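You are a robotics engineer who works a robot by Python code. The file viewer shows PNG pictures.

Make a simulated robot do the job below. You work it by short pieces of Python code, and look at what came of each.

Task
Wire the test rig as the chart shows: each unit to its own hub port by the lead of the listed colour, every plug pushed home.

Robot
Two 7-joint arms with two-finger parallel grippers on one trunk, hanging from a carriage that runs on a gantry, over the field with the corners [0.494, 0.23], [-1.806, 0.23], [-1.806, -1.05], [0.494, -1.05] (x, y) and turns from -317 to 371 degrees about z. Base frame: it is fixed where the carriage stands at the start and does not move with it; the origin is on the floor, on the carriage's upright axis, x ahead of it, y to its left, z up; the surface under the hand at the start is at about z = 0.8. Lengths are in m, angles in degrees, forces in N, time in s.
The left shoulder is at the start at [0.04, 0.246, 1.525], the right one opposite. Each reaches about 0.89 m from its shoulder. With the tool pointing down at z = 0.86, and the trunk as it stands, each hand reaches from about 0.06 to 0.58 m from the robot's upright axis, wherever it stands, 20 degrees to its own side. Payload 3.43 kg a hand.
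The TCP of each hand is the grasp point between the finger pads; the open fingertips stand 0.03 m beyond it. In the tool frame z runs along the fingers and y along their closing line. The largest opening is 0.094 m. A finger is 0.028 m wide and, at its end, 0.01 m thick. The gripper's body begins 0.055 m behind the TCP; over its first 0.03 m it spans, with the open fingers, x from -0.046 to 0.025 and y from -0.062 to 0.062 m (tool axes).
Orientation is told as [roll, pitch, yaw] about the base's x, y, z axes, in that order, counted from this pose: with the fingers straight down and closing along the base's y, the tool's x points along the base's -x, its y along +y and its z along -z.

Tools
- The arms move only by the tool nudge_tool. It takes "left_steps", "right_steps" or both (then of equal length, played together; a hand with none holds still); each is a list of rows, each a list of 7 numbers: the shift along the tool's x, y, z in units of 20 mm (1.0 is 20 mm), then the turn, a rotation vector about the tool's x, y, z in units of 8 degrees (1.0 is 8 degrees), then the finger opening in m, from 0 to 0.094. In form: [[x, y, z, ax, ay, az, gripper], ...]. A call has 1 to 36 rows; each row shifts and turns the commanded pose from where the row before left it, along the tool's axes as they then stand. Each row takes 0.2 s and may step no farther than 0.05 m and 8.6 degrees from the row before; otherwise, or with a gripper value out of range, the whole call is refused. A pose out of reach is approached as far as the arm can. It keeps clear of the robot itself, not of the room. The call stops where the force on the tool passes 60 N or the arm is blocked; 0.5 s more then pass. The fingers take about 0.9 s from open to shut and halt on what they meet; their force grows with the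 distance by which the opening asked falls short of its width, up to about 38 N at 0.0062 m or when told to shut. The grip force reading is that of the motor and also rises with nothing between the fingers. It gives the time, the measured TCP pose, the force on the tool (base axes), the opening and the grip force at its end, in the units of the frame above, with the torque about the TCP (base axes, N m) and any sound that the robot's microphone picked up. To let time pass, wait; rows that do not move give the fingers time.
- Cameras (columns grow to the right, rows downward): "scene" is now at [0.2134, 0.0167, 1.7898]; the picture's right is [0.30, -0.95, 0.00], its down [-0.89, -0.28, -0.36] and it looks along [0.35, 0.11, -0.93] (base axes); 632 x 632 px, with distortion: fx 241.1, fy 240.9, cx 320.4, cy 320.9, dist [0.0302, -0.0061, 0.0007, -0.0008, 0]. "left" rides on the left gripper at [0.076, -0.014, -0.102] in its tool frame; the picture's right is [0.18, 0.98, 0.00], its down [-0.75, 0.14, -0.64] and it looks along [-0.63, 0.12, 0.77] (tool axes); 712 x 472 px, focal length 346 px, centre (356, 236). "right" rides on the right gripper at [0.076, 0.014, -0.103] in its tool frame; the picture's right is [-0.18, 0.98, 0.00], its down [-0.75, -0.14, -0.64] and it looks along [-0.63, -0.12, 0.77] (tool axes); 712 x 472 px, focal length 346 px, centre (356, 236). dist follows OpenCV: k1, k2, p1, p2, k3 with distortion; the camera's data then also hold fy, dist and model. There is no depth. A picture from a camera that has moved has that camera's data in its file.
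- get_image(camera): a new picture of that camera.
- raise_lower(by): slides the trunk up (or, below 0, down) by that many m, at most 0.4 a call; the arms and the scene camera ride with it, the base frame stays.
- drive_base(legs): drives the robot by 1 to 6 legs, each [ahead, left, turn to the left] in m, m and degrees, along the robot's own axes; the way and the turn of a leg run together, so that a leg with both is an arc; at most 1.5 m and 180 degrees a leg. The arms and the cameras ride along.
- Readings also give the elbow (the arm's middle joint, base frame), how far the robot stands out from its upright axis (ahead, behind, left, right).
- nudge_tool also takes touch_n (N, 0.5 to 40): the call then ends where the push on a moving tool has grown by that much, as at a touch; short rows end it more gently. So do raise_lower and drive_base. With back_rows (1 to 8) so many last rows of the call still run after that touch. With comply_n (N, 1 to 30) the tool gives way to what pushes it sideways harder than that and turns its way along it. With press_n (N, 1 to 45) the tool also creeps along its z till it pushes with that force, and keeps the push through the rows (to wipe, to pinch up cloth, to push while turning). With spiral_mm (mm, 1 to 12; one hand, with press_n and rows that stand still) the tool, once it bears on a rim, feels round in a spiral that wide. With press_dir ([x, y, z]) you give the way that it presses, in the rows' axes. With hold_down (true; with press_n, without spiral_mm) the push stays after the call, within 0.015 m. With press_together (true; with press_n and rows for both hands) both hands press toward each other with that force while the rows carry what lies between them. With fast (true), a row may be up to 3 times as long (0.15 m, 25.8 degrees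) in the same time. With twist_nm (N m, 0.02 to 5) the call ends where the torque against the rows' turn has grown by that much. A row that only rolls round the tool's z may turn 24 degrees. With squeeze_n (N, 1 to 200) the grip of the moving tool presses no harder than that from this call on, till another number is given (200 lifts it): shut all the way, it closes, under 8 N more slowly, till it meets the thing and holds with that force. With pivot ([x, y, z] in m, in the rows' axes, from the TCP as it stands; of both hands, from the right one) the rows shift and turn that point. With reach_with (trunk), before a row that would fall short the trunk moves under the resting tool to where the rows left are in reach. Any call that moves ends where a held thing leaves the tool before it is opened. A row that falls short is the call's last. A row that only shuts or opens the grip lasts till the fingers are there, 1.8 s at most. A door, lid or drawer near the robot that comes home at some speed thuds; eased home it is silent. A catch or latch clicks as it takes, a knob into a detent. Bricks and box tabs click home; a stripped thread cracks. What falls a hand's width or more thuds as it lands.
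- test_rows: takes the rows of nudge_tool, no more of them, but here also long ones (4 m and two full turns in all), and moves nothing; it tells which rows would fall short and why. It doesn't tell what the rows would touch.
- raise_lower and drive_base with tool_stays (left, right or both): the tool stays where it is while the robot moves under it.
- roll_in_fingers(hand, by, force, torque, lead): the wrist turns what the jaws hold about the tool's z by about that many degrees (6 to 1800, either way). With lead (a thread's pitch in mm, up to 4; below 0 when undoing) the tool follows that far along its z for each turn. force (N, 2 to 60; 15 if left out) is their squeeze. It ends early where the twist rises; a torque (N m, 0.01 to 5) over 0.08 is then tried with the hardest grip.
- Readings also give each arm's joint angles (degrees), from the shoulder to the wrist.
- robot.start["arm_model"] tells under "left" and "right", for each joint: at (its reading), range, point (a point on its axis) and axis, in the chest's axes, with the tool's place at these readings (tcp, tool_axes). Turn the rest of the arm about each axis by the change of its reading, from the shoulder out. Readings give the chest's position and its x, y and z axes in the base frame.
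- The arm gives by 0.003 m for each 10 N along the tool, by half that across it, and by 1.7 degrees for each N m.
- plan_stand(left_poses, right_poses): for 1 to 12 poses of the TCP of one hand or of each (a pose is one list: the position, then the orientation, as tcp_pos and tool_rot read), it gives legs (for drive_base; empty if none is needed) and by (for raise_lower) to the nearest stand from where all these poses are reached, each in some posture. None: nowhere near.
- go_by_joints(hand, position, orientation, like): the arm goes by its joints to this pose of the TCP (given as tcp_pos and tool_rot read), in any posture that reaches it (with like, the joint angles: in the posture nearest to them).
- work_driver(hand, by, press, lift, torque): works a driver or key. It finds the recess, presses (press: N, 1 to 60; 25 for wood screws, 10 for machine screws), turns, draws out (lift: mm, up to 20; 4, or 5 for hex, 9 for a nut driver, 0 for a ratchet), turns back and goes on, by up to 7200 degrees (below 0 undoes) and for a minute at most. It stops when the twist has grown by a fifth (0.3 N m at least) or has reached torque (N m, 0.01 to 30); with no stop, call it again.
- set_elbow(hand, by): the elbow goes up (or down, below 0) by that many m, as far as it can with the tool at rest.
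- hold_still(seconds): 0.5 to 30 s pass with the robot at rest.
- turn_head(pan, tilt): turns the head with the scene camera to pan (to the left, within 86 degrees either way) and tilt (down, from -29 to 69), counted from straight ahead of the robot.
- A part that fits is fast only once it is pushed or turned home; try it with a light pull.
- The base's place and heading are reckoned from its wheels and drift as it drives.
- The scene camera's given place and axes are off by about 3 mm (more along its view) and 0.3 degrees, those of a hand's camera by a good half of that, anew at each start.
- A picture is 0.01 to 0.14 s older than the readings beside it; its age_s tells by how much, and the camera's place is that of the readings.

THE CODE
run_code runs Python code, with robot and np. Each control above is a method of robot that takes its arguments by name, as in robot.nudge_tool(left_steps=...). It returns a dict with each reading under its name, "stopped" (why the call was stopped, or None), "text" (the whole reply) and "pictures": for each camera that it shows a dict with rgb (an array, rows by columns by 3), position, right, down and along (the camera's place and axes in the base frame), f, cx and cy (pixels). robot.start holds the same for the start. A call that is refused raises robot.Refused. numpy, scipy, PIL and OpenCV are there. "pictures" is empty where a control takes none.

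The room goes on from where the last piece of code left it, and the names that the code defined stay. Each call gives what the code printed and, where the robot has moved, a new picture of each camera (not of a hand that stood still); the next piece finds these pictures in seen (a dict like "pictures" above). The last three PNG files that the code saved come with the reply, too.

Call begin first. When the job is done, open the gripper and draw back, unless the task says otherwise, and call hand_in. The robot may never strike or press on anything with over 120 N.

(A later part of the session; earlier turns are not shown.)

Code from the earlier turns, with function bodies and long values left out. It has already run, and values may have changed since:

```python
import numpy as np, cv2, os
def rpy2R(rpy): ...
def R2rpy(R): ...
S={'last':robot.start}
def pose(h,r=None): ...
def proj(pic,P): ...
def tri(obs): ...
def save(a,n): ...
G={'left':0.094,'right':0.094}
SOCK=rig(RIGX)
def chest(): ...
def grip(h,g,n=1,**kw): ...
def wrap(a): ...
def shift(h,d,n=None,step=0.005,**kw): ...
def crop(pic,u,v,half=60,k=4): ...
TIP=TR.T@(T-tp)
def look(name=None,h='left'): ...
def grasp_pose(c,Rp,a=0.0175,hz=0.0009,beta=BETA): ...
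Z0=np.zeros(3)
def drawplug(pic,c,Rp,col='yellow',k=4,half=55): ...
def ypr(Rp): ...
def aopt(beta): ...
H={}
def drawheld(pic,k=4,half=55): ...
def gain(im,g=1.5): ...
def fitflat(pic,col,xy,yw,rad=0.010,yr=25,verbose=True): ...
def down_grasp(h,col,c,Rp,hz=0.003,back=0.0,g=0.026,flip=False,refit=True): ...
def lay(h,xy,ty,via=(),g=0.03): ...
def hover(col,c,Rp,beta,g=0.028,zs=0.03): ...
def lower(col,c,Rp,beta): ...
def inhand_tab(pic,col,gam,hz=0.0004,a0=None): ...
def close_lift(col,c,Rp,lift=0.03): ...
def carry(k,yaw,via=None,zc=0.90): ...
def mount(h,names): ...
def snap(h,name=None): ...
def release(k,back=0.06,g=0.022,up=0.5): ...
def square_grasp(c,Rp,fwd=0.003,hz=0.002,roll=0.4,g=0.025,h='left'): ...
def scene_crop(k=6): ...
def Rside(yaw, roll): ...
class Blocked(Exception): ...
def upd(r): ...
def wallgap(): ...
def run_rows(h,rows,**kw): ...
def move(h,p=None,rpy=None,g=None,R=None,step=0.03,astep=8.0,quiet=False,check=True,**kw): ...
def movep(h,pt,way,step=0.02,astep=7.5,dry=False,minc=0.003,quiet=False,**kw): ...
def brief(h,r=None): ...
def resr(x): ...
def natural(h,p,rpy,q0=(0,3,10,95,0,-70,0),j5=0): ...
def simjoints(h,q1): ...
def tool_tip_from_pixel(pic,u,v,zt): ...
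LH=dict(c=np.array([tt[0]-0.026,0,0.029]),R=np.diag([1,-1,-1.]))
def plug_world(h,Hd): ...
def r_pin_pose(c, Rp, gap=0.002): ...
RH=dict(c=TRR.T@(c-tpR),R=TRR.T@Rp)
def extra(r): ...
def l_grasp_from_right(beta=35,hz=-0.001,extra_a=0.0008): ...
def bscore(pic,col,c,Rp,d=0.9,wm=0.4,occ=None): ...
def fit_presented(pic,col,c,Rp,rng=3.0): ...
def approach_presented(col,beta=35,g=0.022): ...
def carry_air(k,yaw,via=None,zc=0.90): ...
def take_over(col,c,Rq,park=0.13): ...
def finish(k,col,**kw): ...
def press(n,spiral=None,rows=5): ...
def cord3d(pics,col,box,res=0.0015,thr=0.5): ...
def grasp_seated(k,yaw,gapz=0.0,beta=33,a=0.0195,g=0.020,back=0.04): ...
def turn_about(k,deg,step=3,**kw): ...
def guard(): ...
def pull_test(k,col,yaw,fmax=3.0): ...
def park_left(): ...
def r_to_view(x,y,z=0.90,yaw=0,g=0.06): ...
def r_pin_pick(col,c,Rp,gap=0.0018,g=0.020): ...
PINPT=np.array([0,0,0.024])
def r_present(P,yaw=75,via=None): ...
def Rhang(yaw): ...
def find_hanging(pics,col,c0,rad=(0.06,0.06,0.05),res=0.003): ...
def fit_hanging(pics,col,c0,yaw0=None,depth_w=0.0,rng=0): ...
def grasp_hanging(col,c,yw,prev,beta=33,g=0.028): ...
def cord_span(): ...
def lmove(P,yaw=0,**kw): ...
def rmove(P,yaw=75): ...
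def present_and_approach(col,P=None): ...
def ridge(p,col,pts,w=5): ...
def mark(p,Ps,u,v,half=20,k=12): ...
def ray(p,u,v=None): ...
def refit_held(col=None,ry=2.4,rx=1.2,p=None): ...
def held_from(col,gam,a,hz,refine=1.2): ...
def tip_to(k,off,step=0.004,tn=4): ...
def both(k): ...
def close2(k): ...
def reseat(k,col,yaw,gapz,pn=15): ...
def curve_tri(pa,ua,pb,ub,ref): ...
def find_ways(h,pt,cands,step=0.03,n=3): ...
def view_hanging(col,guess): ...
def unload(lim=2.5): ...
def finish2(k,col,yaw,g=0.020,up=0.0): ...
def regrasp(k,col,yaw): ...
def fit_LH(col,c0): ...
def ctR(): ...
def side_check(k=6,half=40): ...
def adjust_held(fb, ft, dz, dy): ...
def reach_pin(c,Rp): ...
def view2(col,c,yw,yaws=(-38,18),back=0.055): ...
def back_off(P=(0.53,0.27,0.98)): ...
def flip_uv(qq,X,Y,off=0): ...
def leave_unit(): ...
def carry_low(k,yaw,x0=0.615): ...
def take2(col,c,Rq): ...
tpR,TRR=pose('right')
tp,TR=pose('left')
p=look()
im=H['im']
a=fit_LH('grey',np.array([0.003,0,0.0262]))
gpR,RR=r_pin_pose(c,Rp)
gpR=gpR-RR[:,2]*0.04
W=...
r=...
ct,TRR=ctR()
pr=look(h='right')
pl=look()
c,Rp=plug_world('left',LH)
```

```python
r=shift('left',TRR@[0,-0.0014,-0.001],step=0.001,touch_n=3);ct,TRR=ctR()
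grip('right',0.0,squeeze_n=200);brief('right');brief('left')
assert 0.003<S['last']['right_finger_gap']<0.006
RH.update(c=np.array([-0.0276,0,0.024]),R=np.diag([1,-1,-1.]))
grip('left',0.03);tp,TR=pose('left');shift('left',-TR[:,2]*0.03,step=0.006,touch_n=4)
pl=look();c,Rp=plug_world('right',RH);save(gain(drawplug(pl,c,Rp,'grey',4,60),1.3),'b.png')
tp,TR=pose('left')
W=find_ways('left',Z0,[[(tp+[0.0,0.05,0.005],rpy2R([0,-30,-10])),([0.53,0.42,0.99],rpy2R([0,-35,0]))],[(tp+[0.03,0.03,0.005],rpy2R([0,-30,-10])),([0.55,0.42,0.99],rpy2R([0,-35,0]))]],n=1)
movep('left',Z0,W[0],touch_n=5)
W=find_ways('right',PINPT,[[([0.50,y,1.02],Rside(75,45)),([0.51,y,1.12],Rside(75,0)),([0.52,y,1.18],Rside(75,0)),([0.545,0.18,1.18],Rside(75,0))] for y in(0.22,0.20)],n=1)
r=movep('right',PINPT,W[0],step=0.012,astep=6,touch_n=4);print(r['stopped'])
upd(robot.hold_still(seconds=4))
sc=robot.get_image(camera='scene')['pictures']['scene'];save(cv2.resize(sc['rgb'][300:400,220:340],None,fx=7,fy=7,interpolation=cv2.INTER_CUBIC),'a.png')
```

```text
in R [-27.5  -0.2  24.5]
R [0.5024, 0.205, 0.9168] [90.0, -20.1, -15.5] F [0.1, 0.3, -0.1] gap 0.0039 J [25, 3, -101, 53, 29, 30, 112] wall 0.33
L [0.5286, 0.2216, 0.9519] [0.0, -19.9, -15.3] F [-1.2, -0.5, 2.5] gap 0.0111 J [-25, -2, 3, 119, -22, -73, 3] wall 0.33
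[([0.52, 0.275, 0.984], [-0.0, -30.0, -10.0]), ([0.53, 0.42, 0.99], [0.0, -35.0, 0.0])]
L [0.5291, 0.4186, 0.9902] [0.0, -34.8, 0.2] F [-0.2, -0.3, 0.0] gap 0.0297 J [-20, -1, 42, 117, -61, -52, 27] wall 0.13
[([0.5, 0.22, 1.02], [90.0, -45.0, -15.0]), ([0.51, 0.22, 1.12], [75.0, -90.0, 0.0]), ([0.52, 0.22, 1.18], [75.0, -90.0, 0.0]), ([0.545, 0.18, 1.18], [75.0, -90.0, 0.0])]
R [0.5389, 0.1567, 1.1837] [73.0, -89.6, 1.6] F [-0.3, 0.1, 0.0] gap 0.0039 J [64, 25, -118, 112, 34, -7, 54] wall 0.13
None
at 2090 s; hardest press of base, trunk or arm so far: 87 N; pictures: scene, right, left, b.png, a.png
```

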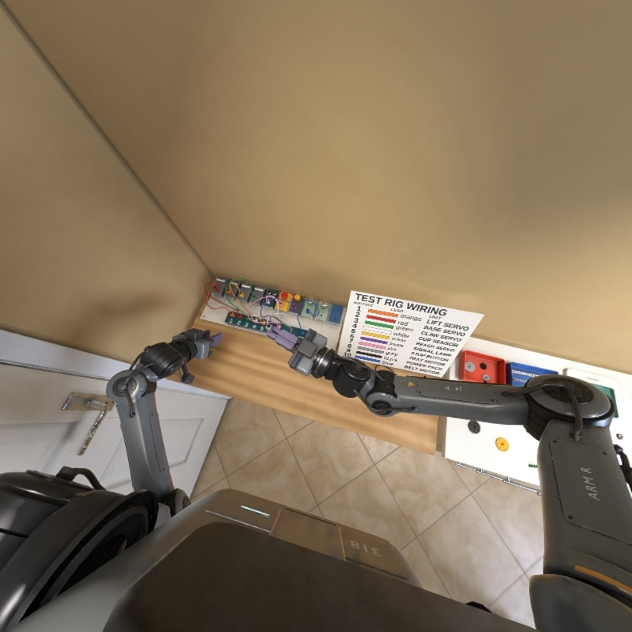

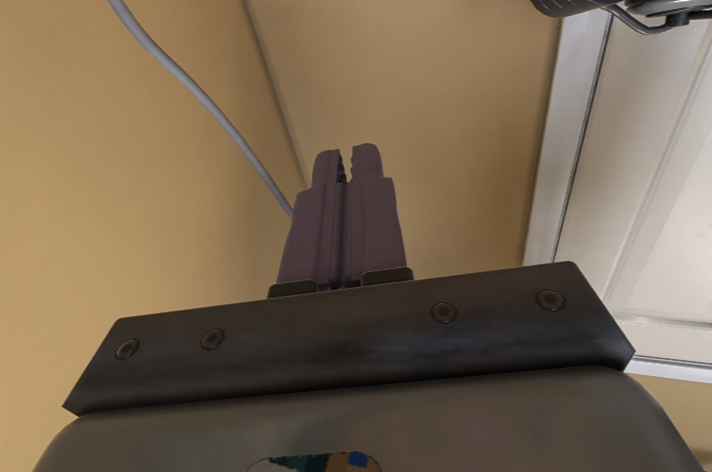

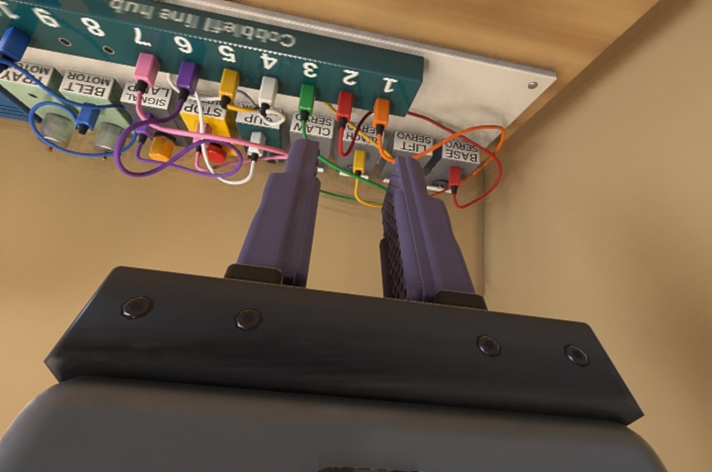

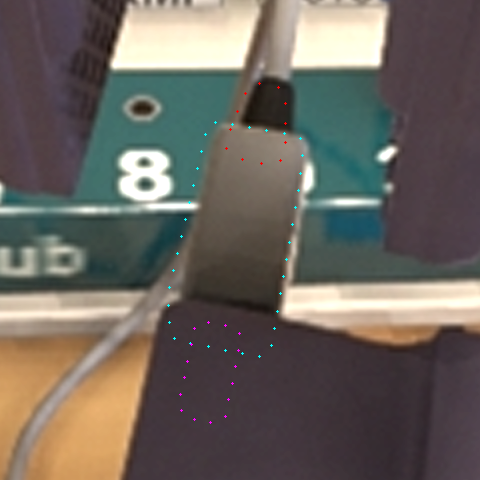

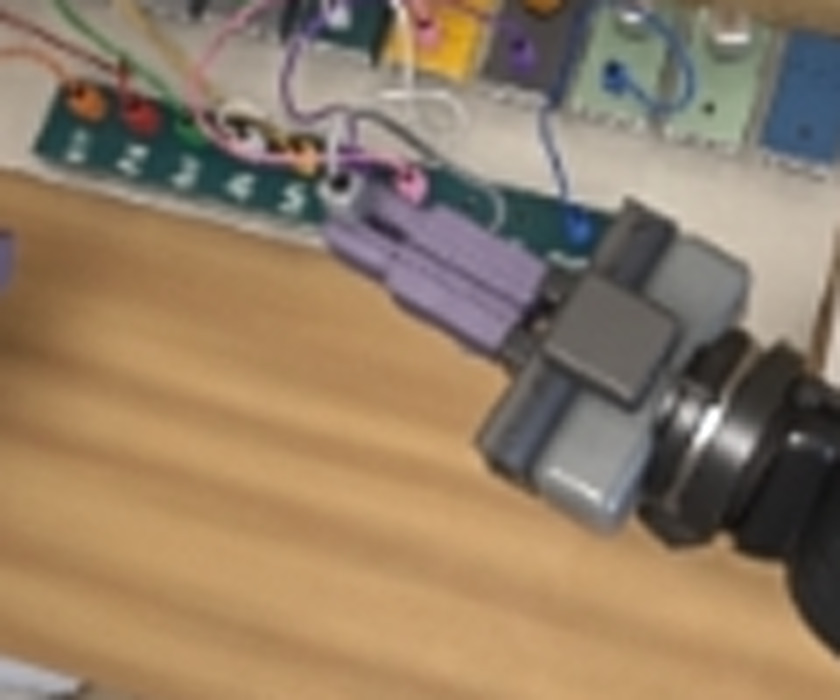

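```python
c,yw,pp=view_hanging('grey',[0.59,0.19,0.885])
```

```text
coarse [0.572 0.142 0.85 ] 0.63
  hanging [0.5659 0.1453 0.8564] yaw 18 tilt [ 0.4 -0.1] score 0.35
at 2102 s; hardest press of base, trunk or arm so far: 87 N; pictures: scene, left, a.png
```

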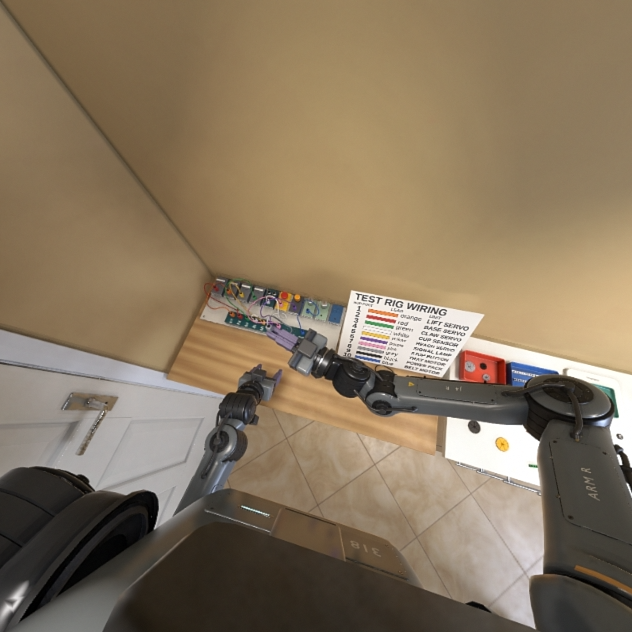

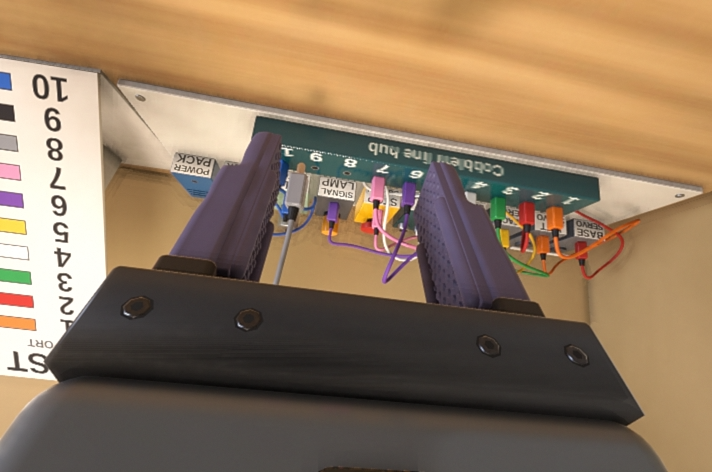

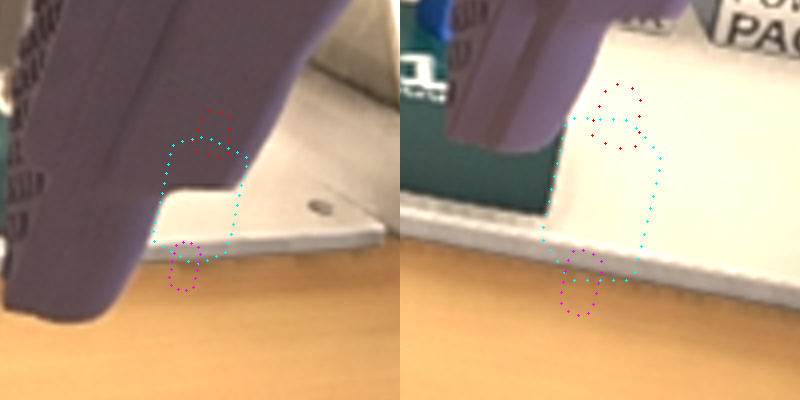

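```python
o,d=ray(pp[1],296,190);print([np.round(o+d*s,3) for s in(0.2,0.22,0.24,0.26)])
c0=o+d*(0.588-o[0])/d[0];print(c0)
G['left']=0.07;ps=[]
for y in(-35,12):
    gp,GR=grasp_pose(c0,Rhang(y),aopt(33)+0.001,-0.001,33)
    movep('left',Z0,[(gp-GR[:,2]*0.065,GR)],touch_n=4,quiet=True);upd(robot.hold_still(seconds=1.0));ps.append(look())
UV=[np.array(proj(p,c0)[0]).astype(int) for p in ps];print(UV)
save(gain(np.hstack([crop(p,*uv,60,5) for p,uv in zip(ps,UV)]),1.1),'a.png')
```

```text
[array([0.537, 0.19 , 0.911]), array([0.556, 0.188, 0.904]), array([0.574, 0.187, 0.896]), array([0.593, 0.185, 0.889])]
[0.588      0.18575211 0.89093631]
[array([349, 125]), array([353, 123])]
at 2112 s; hardest press of base, trunk or arm so far: 87 N; pictures: scene, left, a.png
```

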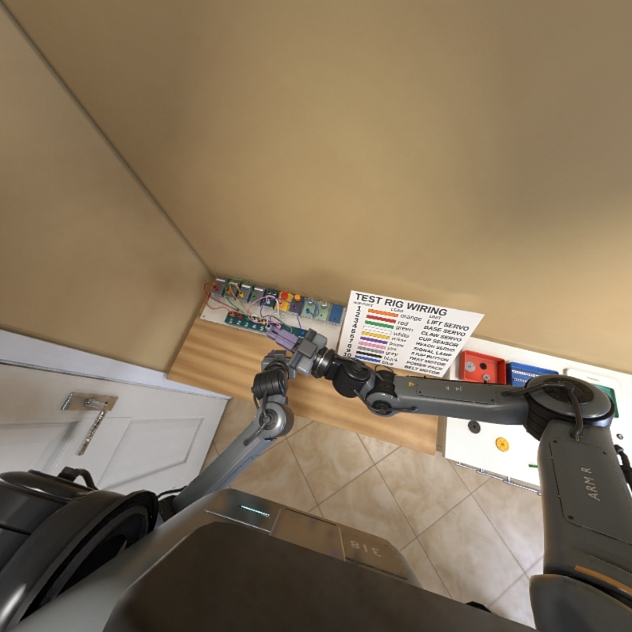

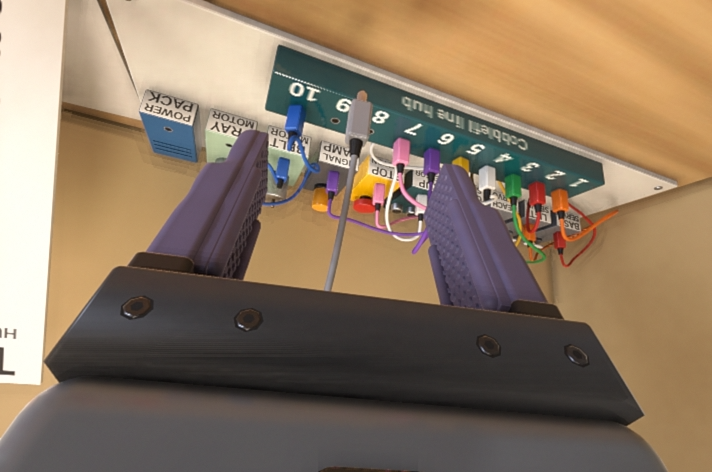

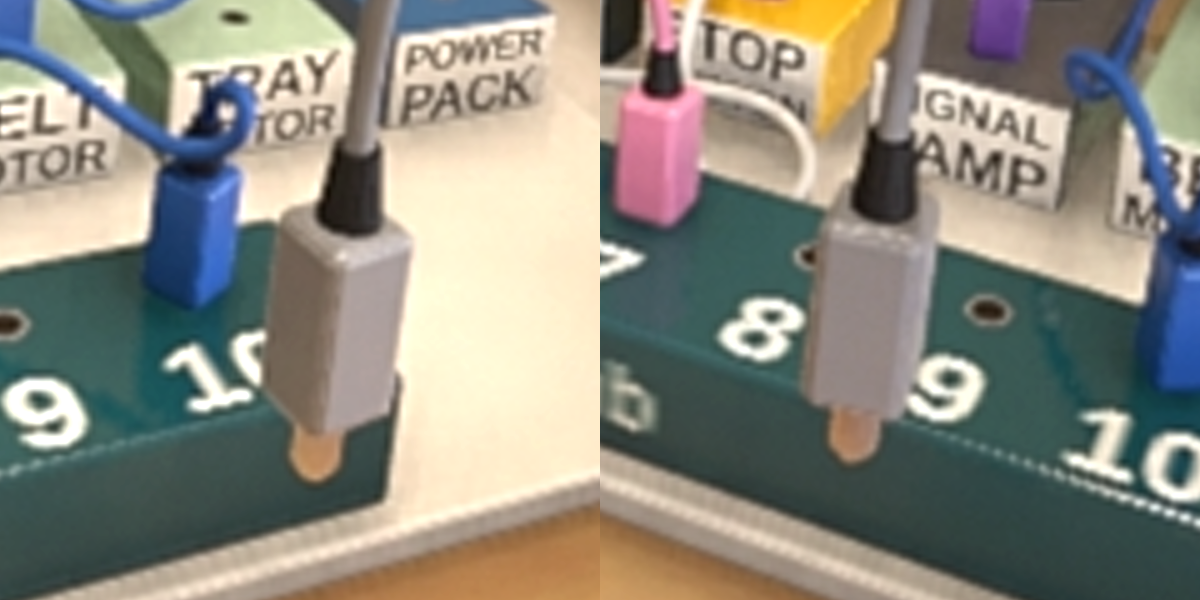

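```python
def unflip(uv,X,Y,half,k): return uv[0]-half+(2*half*k-1-X-(k-1)/2)/k, uv[1]-half+(2*half*k-1-Y-(k-1)/2)/k
Tt,e1=tri([(ps[0],*unflip(UV[0],314,477,60,5)),(ps[1],*unflip(UV[1],250,460,60,5))]);Bt,e2=tri([(ps[0],*unflip(UV[0],357,150,60,5)),(ps[1],*unflip(UV[1],293,139,60,5))])
print(Tt,e1,Bt,e2,np.linalg.norm(Bt-Tt),np.degrees((Tt-Bt)[:2]/0.04))
c=Tt+(Bt-Tt)*(21.5/41.5);print(c)
c2,yw=fit_hanging(ps,'grey',c,3)
save(gain(np.hstack([drawplug(p,cc,Rhang(3),'grey',3,50) for cc in(c,c2) for p in ps]),1.1),'a.png')
```

```text
[0.57857286 0.18606324 0.87351008] [array([0.1, 0.8]), array([ 0.3, -0.8])] [0.57941003 0.18546016 0.91578119] [array([0.1, 0.6]), array([ 0.2, -0.6])] 0.04228369955543795 [-1.19915669  0.8638552 ]
[0.57900657 0.1857508  0.89540957]
  hanging [0.579  0.1861 0.8949] yaw 4 tilt [0.7 0.5] score 0.73
at 2112 s; hardest press of base, trunk or arm so far: 87 N; pictures: a.png
```

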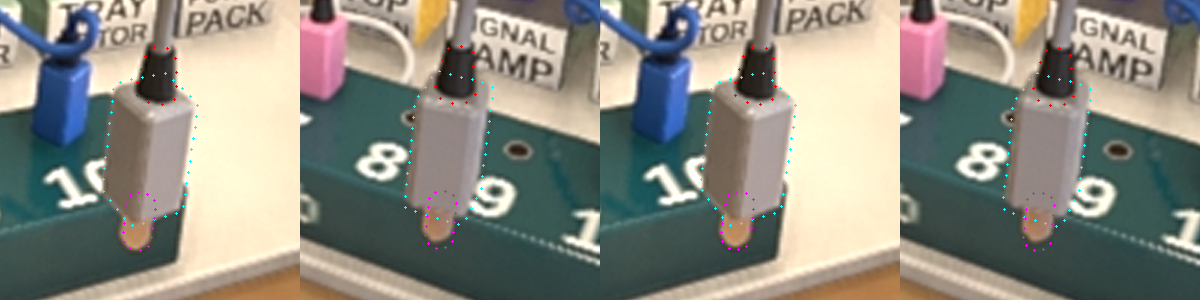

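```python
grasp_hanging('grey',c2,3,ps);im=H['im']
lmove([0.585,0.205,0.89],0);rmove([0.545,0.13,1.13]);lmove([0.595,0.23,0.935],0);print(cord_span())
rmove([0.555,0.09,1.04]);rmove([0.565,0.09,0.97]);a=side_check();q=look()
save(gain(np.hstack([a,cv2.resize(drawheld(q,4,55),(480,480))]),1.3),'a.png');save(gain(im,1.1),'b.png')
```

```text
hanging [0.5789 0.186  0.8946] yaw 4 tilt [0.4 0.5] score 0.74
  hanging [0.5785 0.1878 0.8945] yaw 8 tilt [0.6 0.5] score 0.87
  hanging [0.5794 0.186  0.8958] yaw 11 tilt [1.5 1.1] score 0.66
  hanging [0.5783 0.1864 0.894 ] yaw 9 tilt [1.6 0.9] score 0.67
  in tool: centre [-4.9 -0.1 31.2] gamma 32.7 side -0.3 corner A: a=17.9 hz=-1.0
L [0.5576, 0.1856, 0.9188] [0.2, -32.6, 2.9] F [-0.7, -0.2, 0.8] gap 0.0107 J [-23, 6, -21, 109, 25, -52, -1] wall 0.29
  refine [ 0.4 -0.4] score 1.02
  held grey tip [ 6.9  0.3 49.6] gamma 32.7
0.22809470949957314
  mm/px 0.13
at 2139 s; hardest press of base, trunk or arm so far: 87 N; pictures: scene, right, left, a.png, b.png
```

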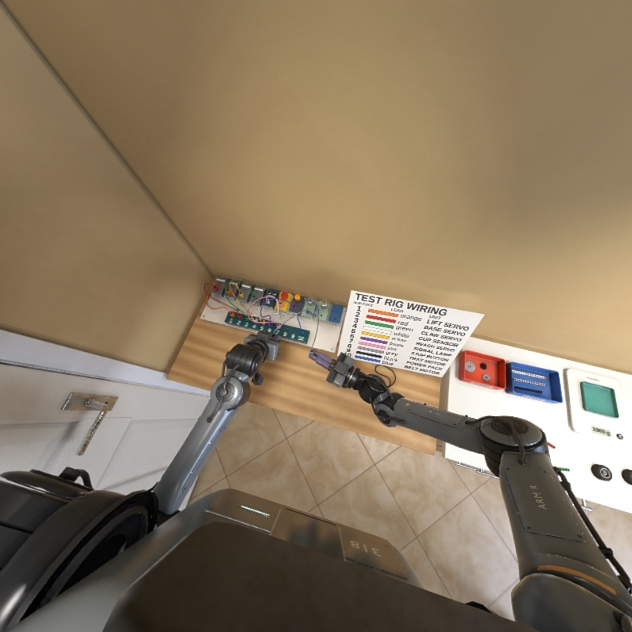

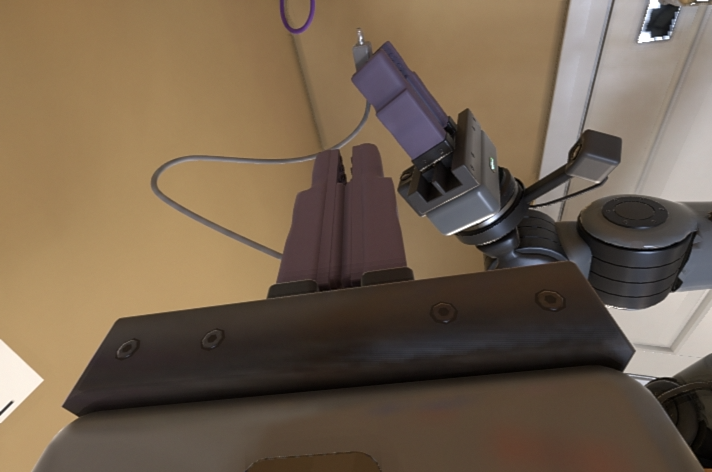

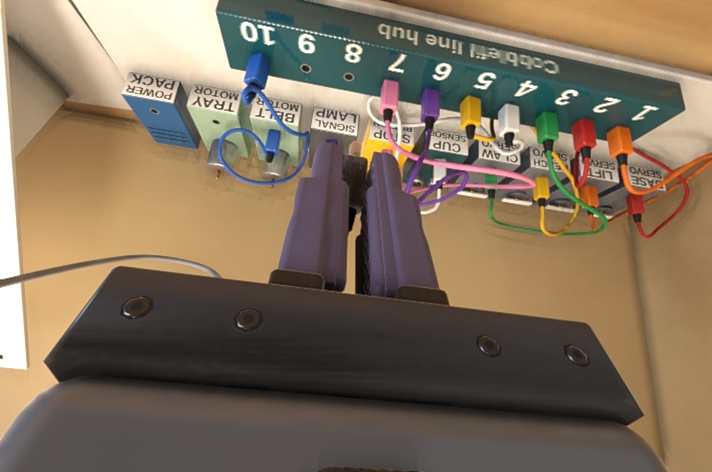

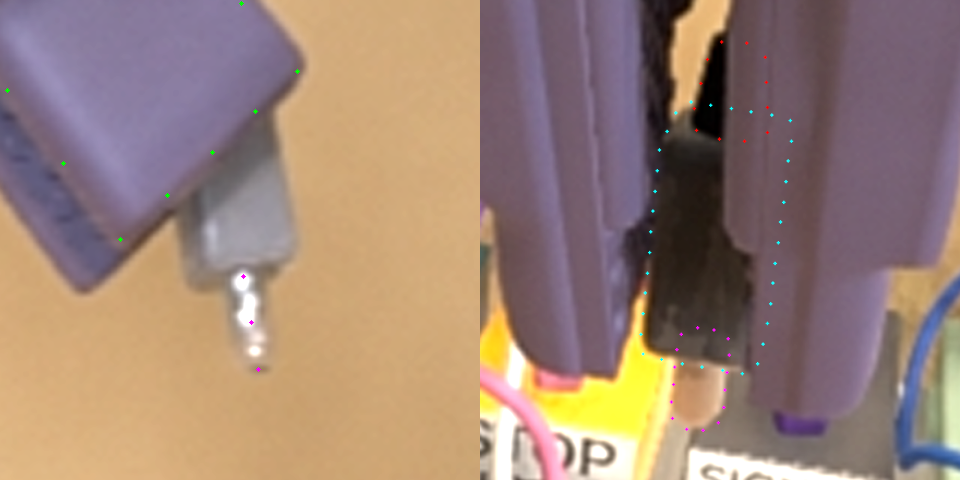

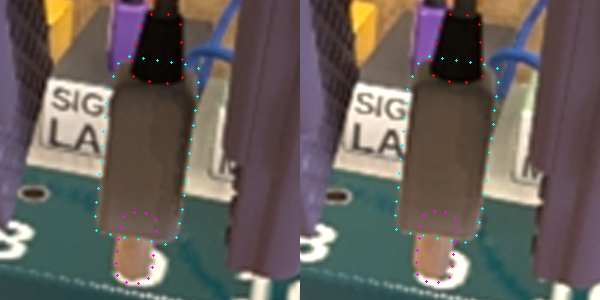

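```python
adjust_held(-0.4,-0.5,0.5,-0.1)
q=carry_low('h8',0);print(cord_span());save(gain(H['im4'],1.3),'a.png')
```

```text
held grey tip [ 7.1  0.2 48.9] gamma 33.3
L [0.6502, 0.2261, 0.8937] [0.0, -33.2, -0.1] F [-0.4, 0.0, -0.2] gap 0.0107 J [-10, 4, -8, 94, 4, -51, 5] wall 0.31
  align h8 err [-2.88 -0.25 -4.56] tilt [-0.1  0.1] 4
  align h8 err [-0.28  0.22  0.84] tilt [-0.1  0.1] 4
0.21474726644936615
at 2148 s; hardest press of base, trunk or arm so far: 87 N; pictures: scene, left, a.png
```

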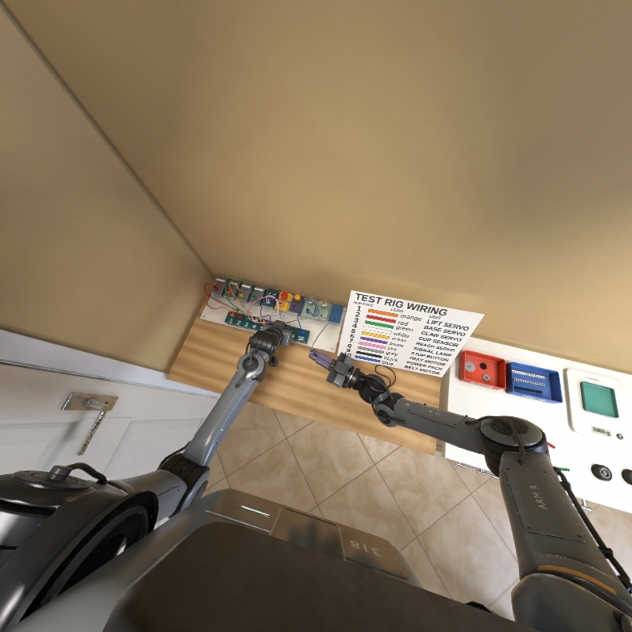

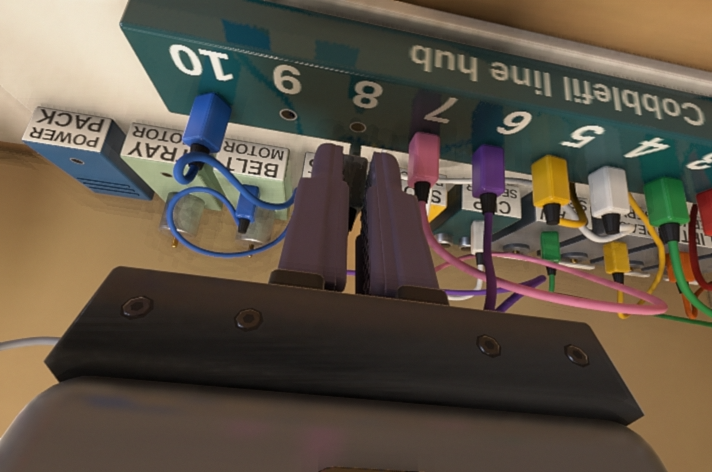

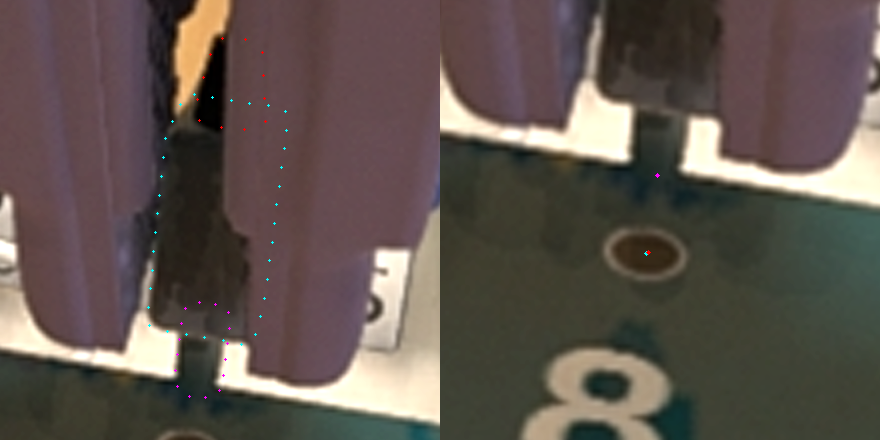

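```python
finish2('h8','grey',0,g=0.019)
```

```text
(touch)
tip-socket mm [-0.28 -0.17 -0.72] 3
   the left tool went since the first touch: [-0.0004, 0.0004, -0.0062] | heard: snap
  F [0.68, -0.88, 6.98] [-0.4, -34.5, -0.3]
tip-socket mm [ 0.51 -0.3  -9.7 ] 2
 seat h8 grey gap mm 0.2 (edge 12)
at 2161 s; hardest press of base, trunk or arm so far: 87 N; pictures: scene, left, a.png
```

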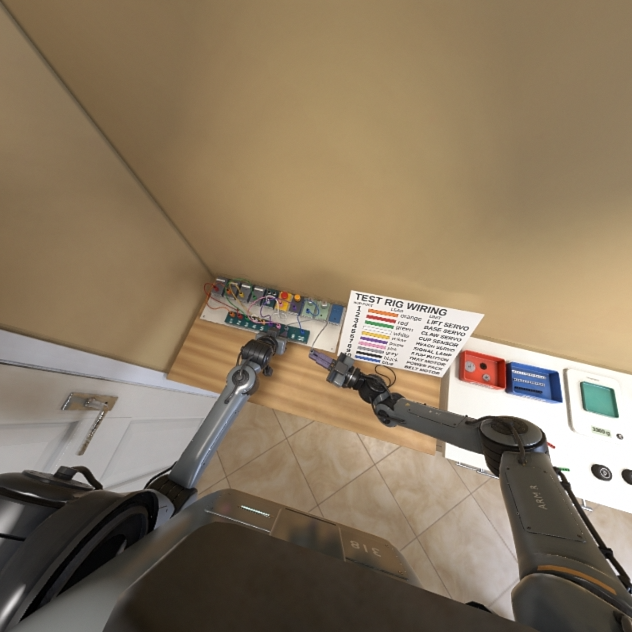

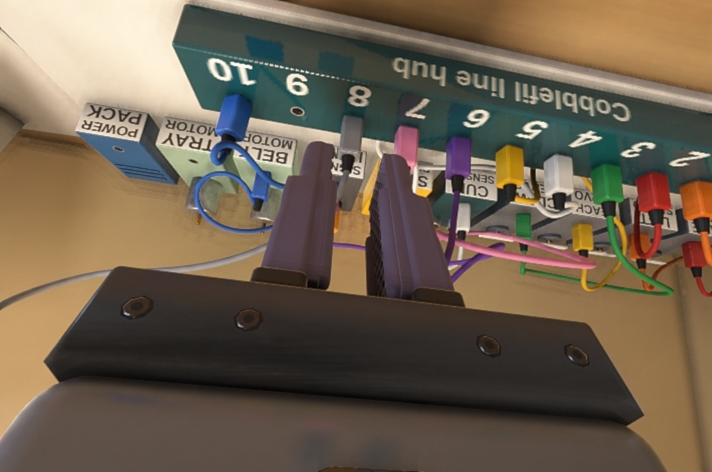

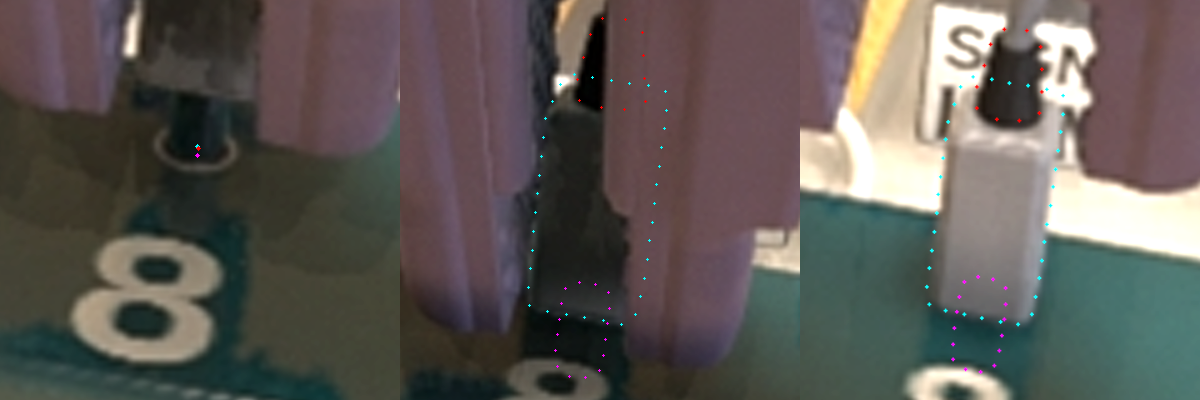

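```python
back_off((0.53,0.26,0.98))
c,Rq=present_and_approach('grey',[0.565,0.13,0.94])
```

```text
[([0.577, 0.227, 0.937], [-1.0, -34.0, -0.0]), ([0.53, 0.26, 0.98], [0.0, -35.0, -10.0])]
L [0.5254, 0.2586, 0.9789] [0.4, -34.7, -9.9] F [-0.6, 0.8, -0.1] gap 0.019 J [-34, 8, 5, 124, -22, -54, 16] wall 0.28
  path 0 ok
L [0.5311, 0.1393, 1.0171] [-0.5, -35.1, -14.6] F [0.2, -0.1, 0.3] gap 0.0216 J [-28, 11, -23, 128, 16, -62, -6] wall 0.27
  presented fit [1.1 0.9 0.2 0.2 0.4] score 0.69
  in tool: centre [-2.3 -2.1 62.3] gamma 35.1 side 0.0 corner A: a=45.2 hz=15.0
  presented fit [-1.3 -0.8  0.2 -1.   0.1] score 0.62
  in tool: centre [-5.2 -0.1 45.5] gamma 35.1 side 0.0 corner A: a=29.7 hz=7.7
  presented fit [0.5 0.6 0.1 1.3 0.6] score 0.40
  in tool: centre [-3.9 -2.6 32.8] gamma 35.0 side -0.6 corner A: a=20.1 hz=-0.6
  residual mm [ 0.3 -1.2  1. ]
  presented fit [-2.1  0.8  0.1  1.8  0.8] score 0.41
  in tool: centre [-4.8 -1.  30.9] gamma 35.1 side -1.4 corner A: a=18.1 hz=-1.0
at 2183 s; hardest press of base, trunk or arm so far: 87 N; pictures: scene, right, left, a.png
```

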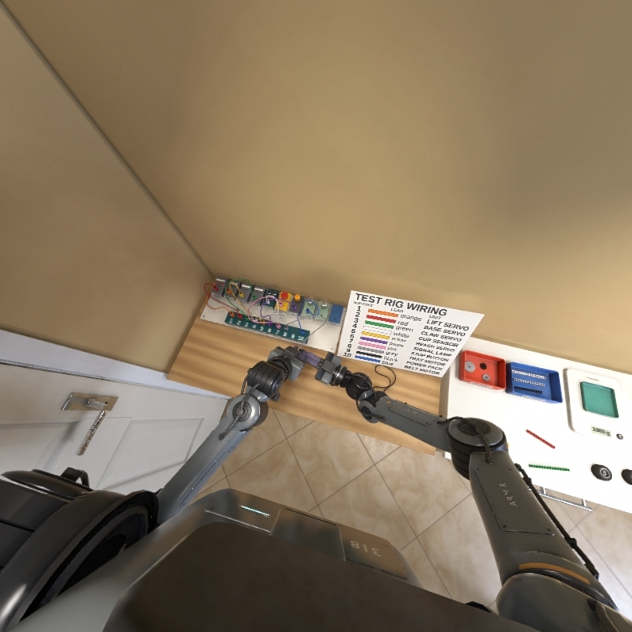

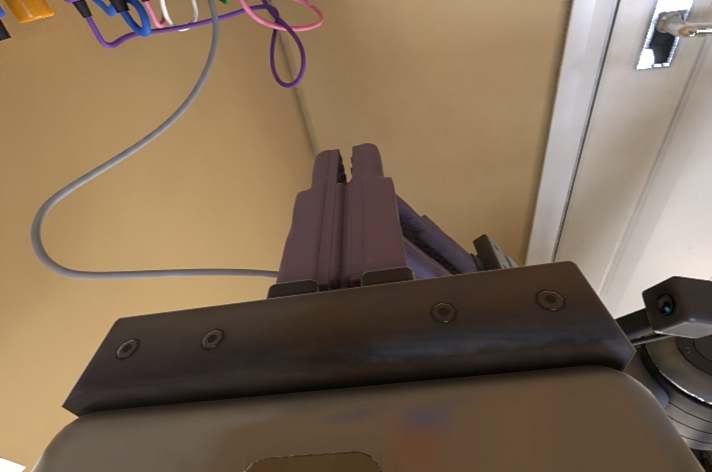

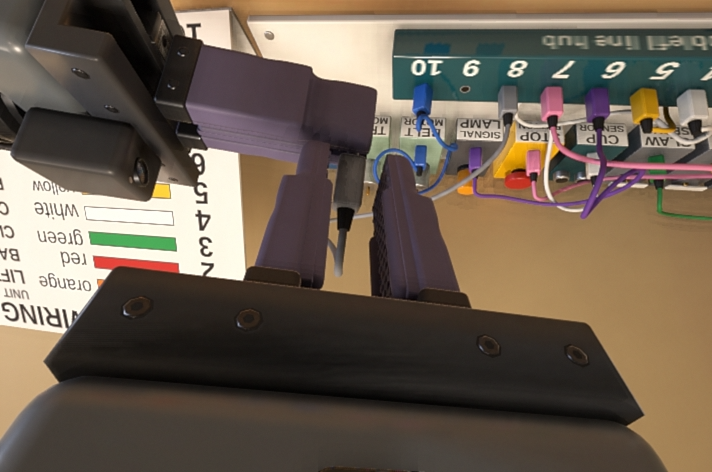

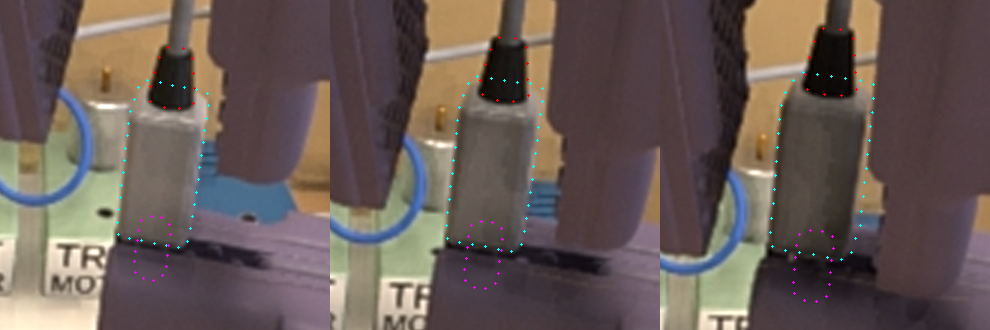

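```python
sa=take2('grey',c,Rq);save(gain(np.hstack([sa,H['im3']]),1.3),'a.png')
tpR,TRR=pose('right');movep('right',Z0,[(np.array([0.50,-0.08,0.97]),TRR)],touch_n=4,quiet=True)
s=SOCK['TRAY']
for yw in(0,10,20,30):
    RI=rpy2R([0,-H['gam'],yw]);print(yw);movep('left',TIP,[(np.array([0.70,0.12,0.93]),RI),(np.r_[s[:2],0.92],RI),(s+[0,0,0.001],RI)],dry=True)
```

```text
presented fit [-1.   0.8  0.1 -0.3  1.1] score 0.40
  in tool: centre [-3.8  1.2 31.2] gamma 35.2 side -0.7 corner A: a=18.9 hz=-1.7
0.0118
L [0.5459, 0.1337, 0.9909] [-0.4, -35.1, -15.1] F [-0.3, 0.3, 0.3] gap 0.0106 J [-26, 9, -22, 122, 12, -60, -5] wall 0.28
  refine [ 0.2 -0.4] score 0.56
  held grey tip [ 8.7  0.3 48.9] gamma 35.2
  mm/px 0.15
0
clear {'left': 0.423, 'rear': 0.089, 'table': 0.096, 'chart': 0.023, 'rig': 0.061}
16 every row is in reach
10
clear {'left': 0.425, 'rear': 0.088, 'table': 0.096, 'chart': 0.011, 'rig': 0.061}
16 every row is in reach
20
clear {'left': 0.427, 'rear': 0.077, 'table': 0.096, 'chart': 0.002, 'rig': 0.061}
16 every row is in reach
30
clear {'left': 0.429, 'rear': 0.065, 'table': 0.096, 'chart': -0.005, 'rig': 0.061}
16 every row is in reach
at 2195 s; hardest press of base, trunk or arm so far: 87 N; pictures: scene, right, left, a.png
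```

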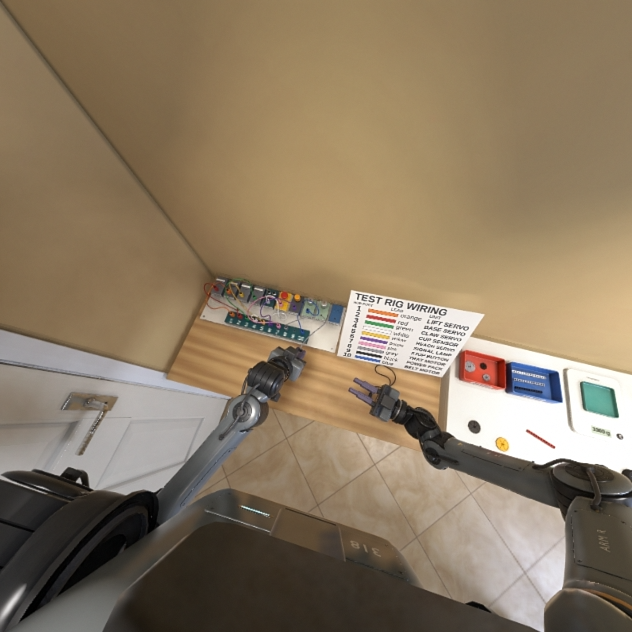

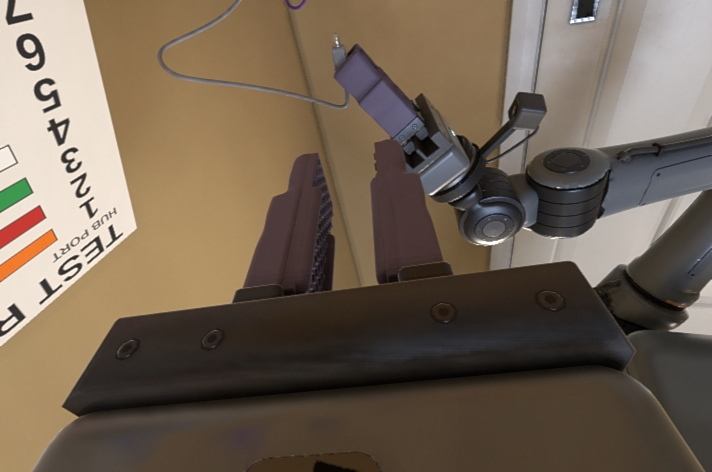

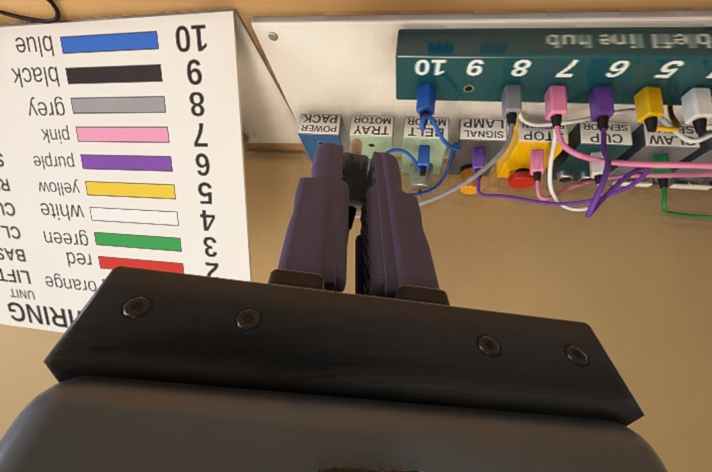

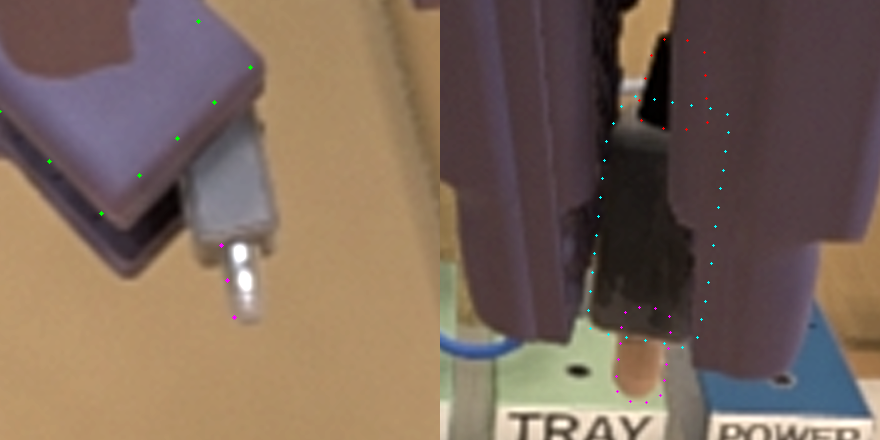

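```python
adjust_held(0.8,0.8,0.3,0.1)
lmove([0.62,0.15,0.95],20);lmove([0.72,0.15,0.93],18)
q=carry_air('TRAY',4,via=(0.745,0.125),zc=0.905)
save(gain(H['im4'],1.3),'a.png')
sc=robot.get_image(camera='scene')['pictures']['scene'];save(cv2.resize(sc['rgb'][275:355,265:365],None,fx=8,fy=8,interpolation=cv2.INTER_CUBIC),'b.png')
```

```text
held grey tip [ 7.9  0.4 49.2] gamma 35.2
  path 0 ok
L [0.7378, 0.1075, 0.8926] [-0.2, -35.1, 4.3] F [0.2, 0.0, 0.3] gap 0.0106 J [7, -10, -16, 72, 27, -44, -5] wall 0.32
  align TRAY err [-0.96  1.   -5.33] tilt [ 0.1 -0.1] 2
  align TRAY err [0.97 0.19 0.68] tilt [ 0. -0.] 2
 loc TRAY:0.0 POWER:0.0 d [1.7 0.2 0.8] [-0.03 -0.03  0.03]
  align TRAY err [-0.1  -0.07 -0.35] tilt [ 0.1 -0.1] 2
at 2212 s; hardest press of base, trunk or arm so far: 87 N; pictures: scene, right, left, a.png, b.png
```

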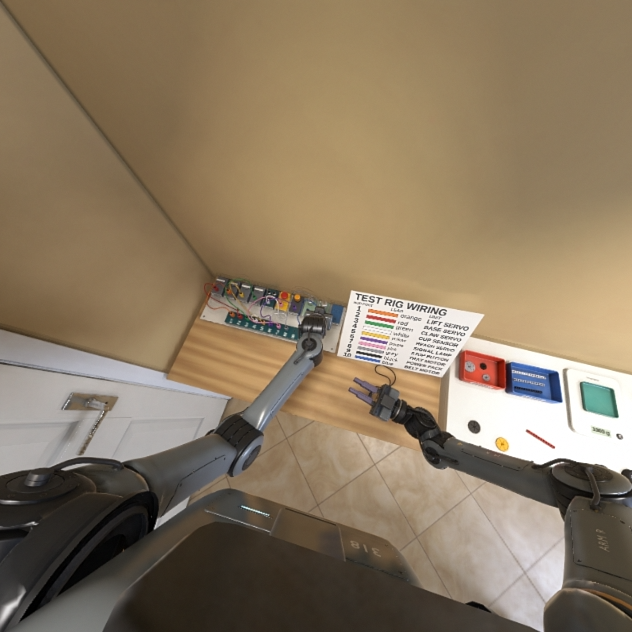

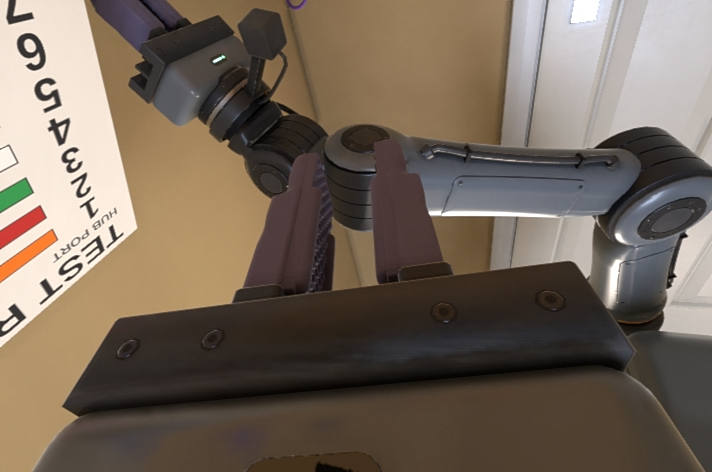

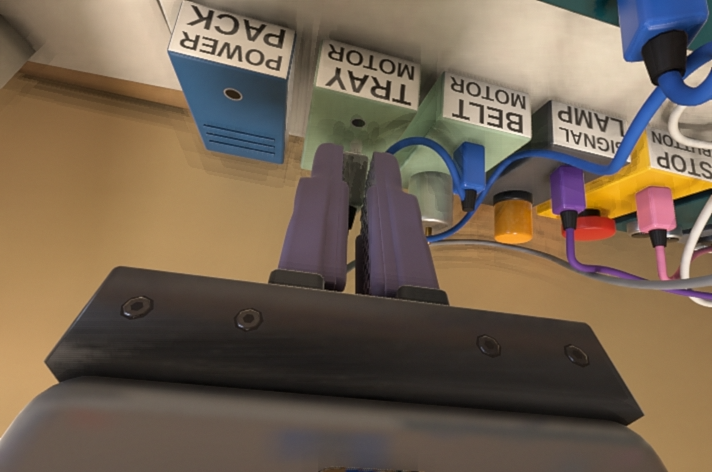

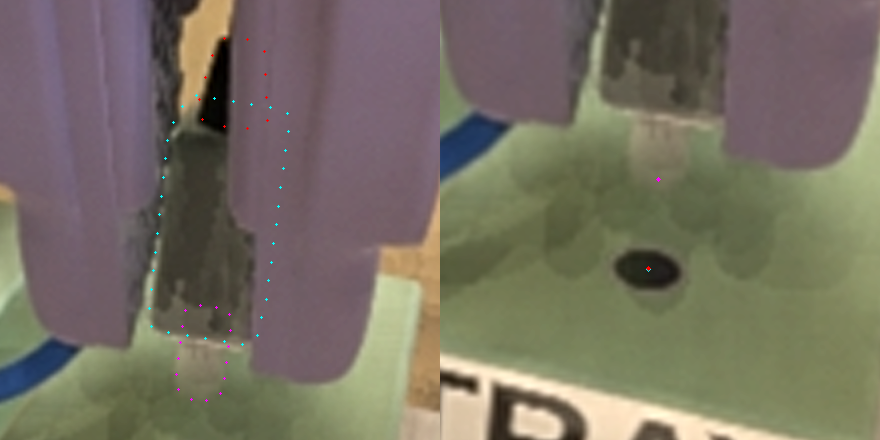

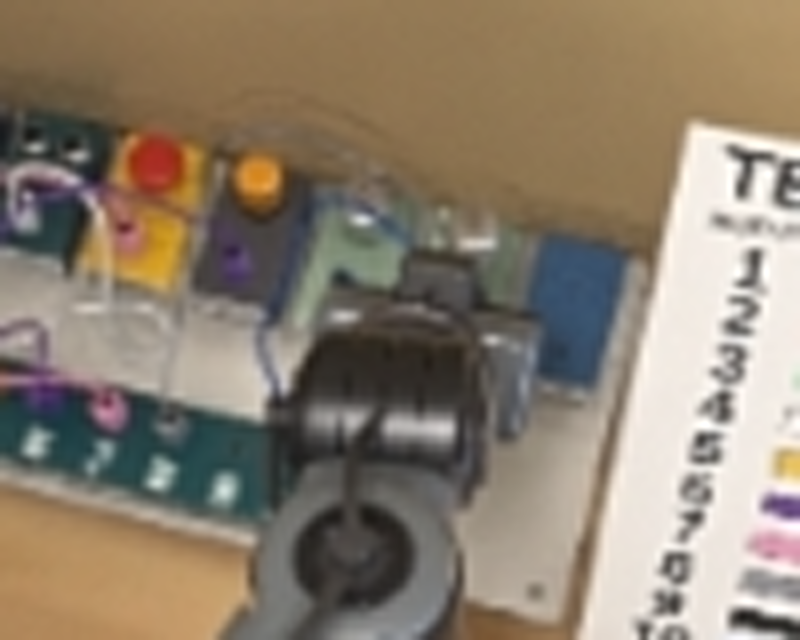

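```python
finish2('TRAY','grey',4,up=0.4)
```

```text
(touch)
tip-socket mm [-0.58 -0.04 -1.77] 1
   the left tool went since the first touch: [-0.0007, -0.0003, -0.006] | heard: snap
  F [-2.14, 0.05, 7.48] [0.0, -36.6, 4.7]
tip-socket mm [-0.11 -0.03 -9.04] 1
 seat TRAY grey gap mm 0.6 (edge 4)
at 2226 s; hardest press of base, trunk or arm so far: 87 N; pictures: scene, left, a.png
```

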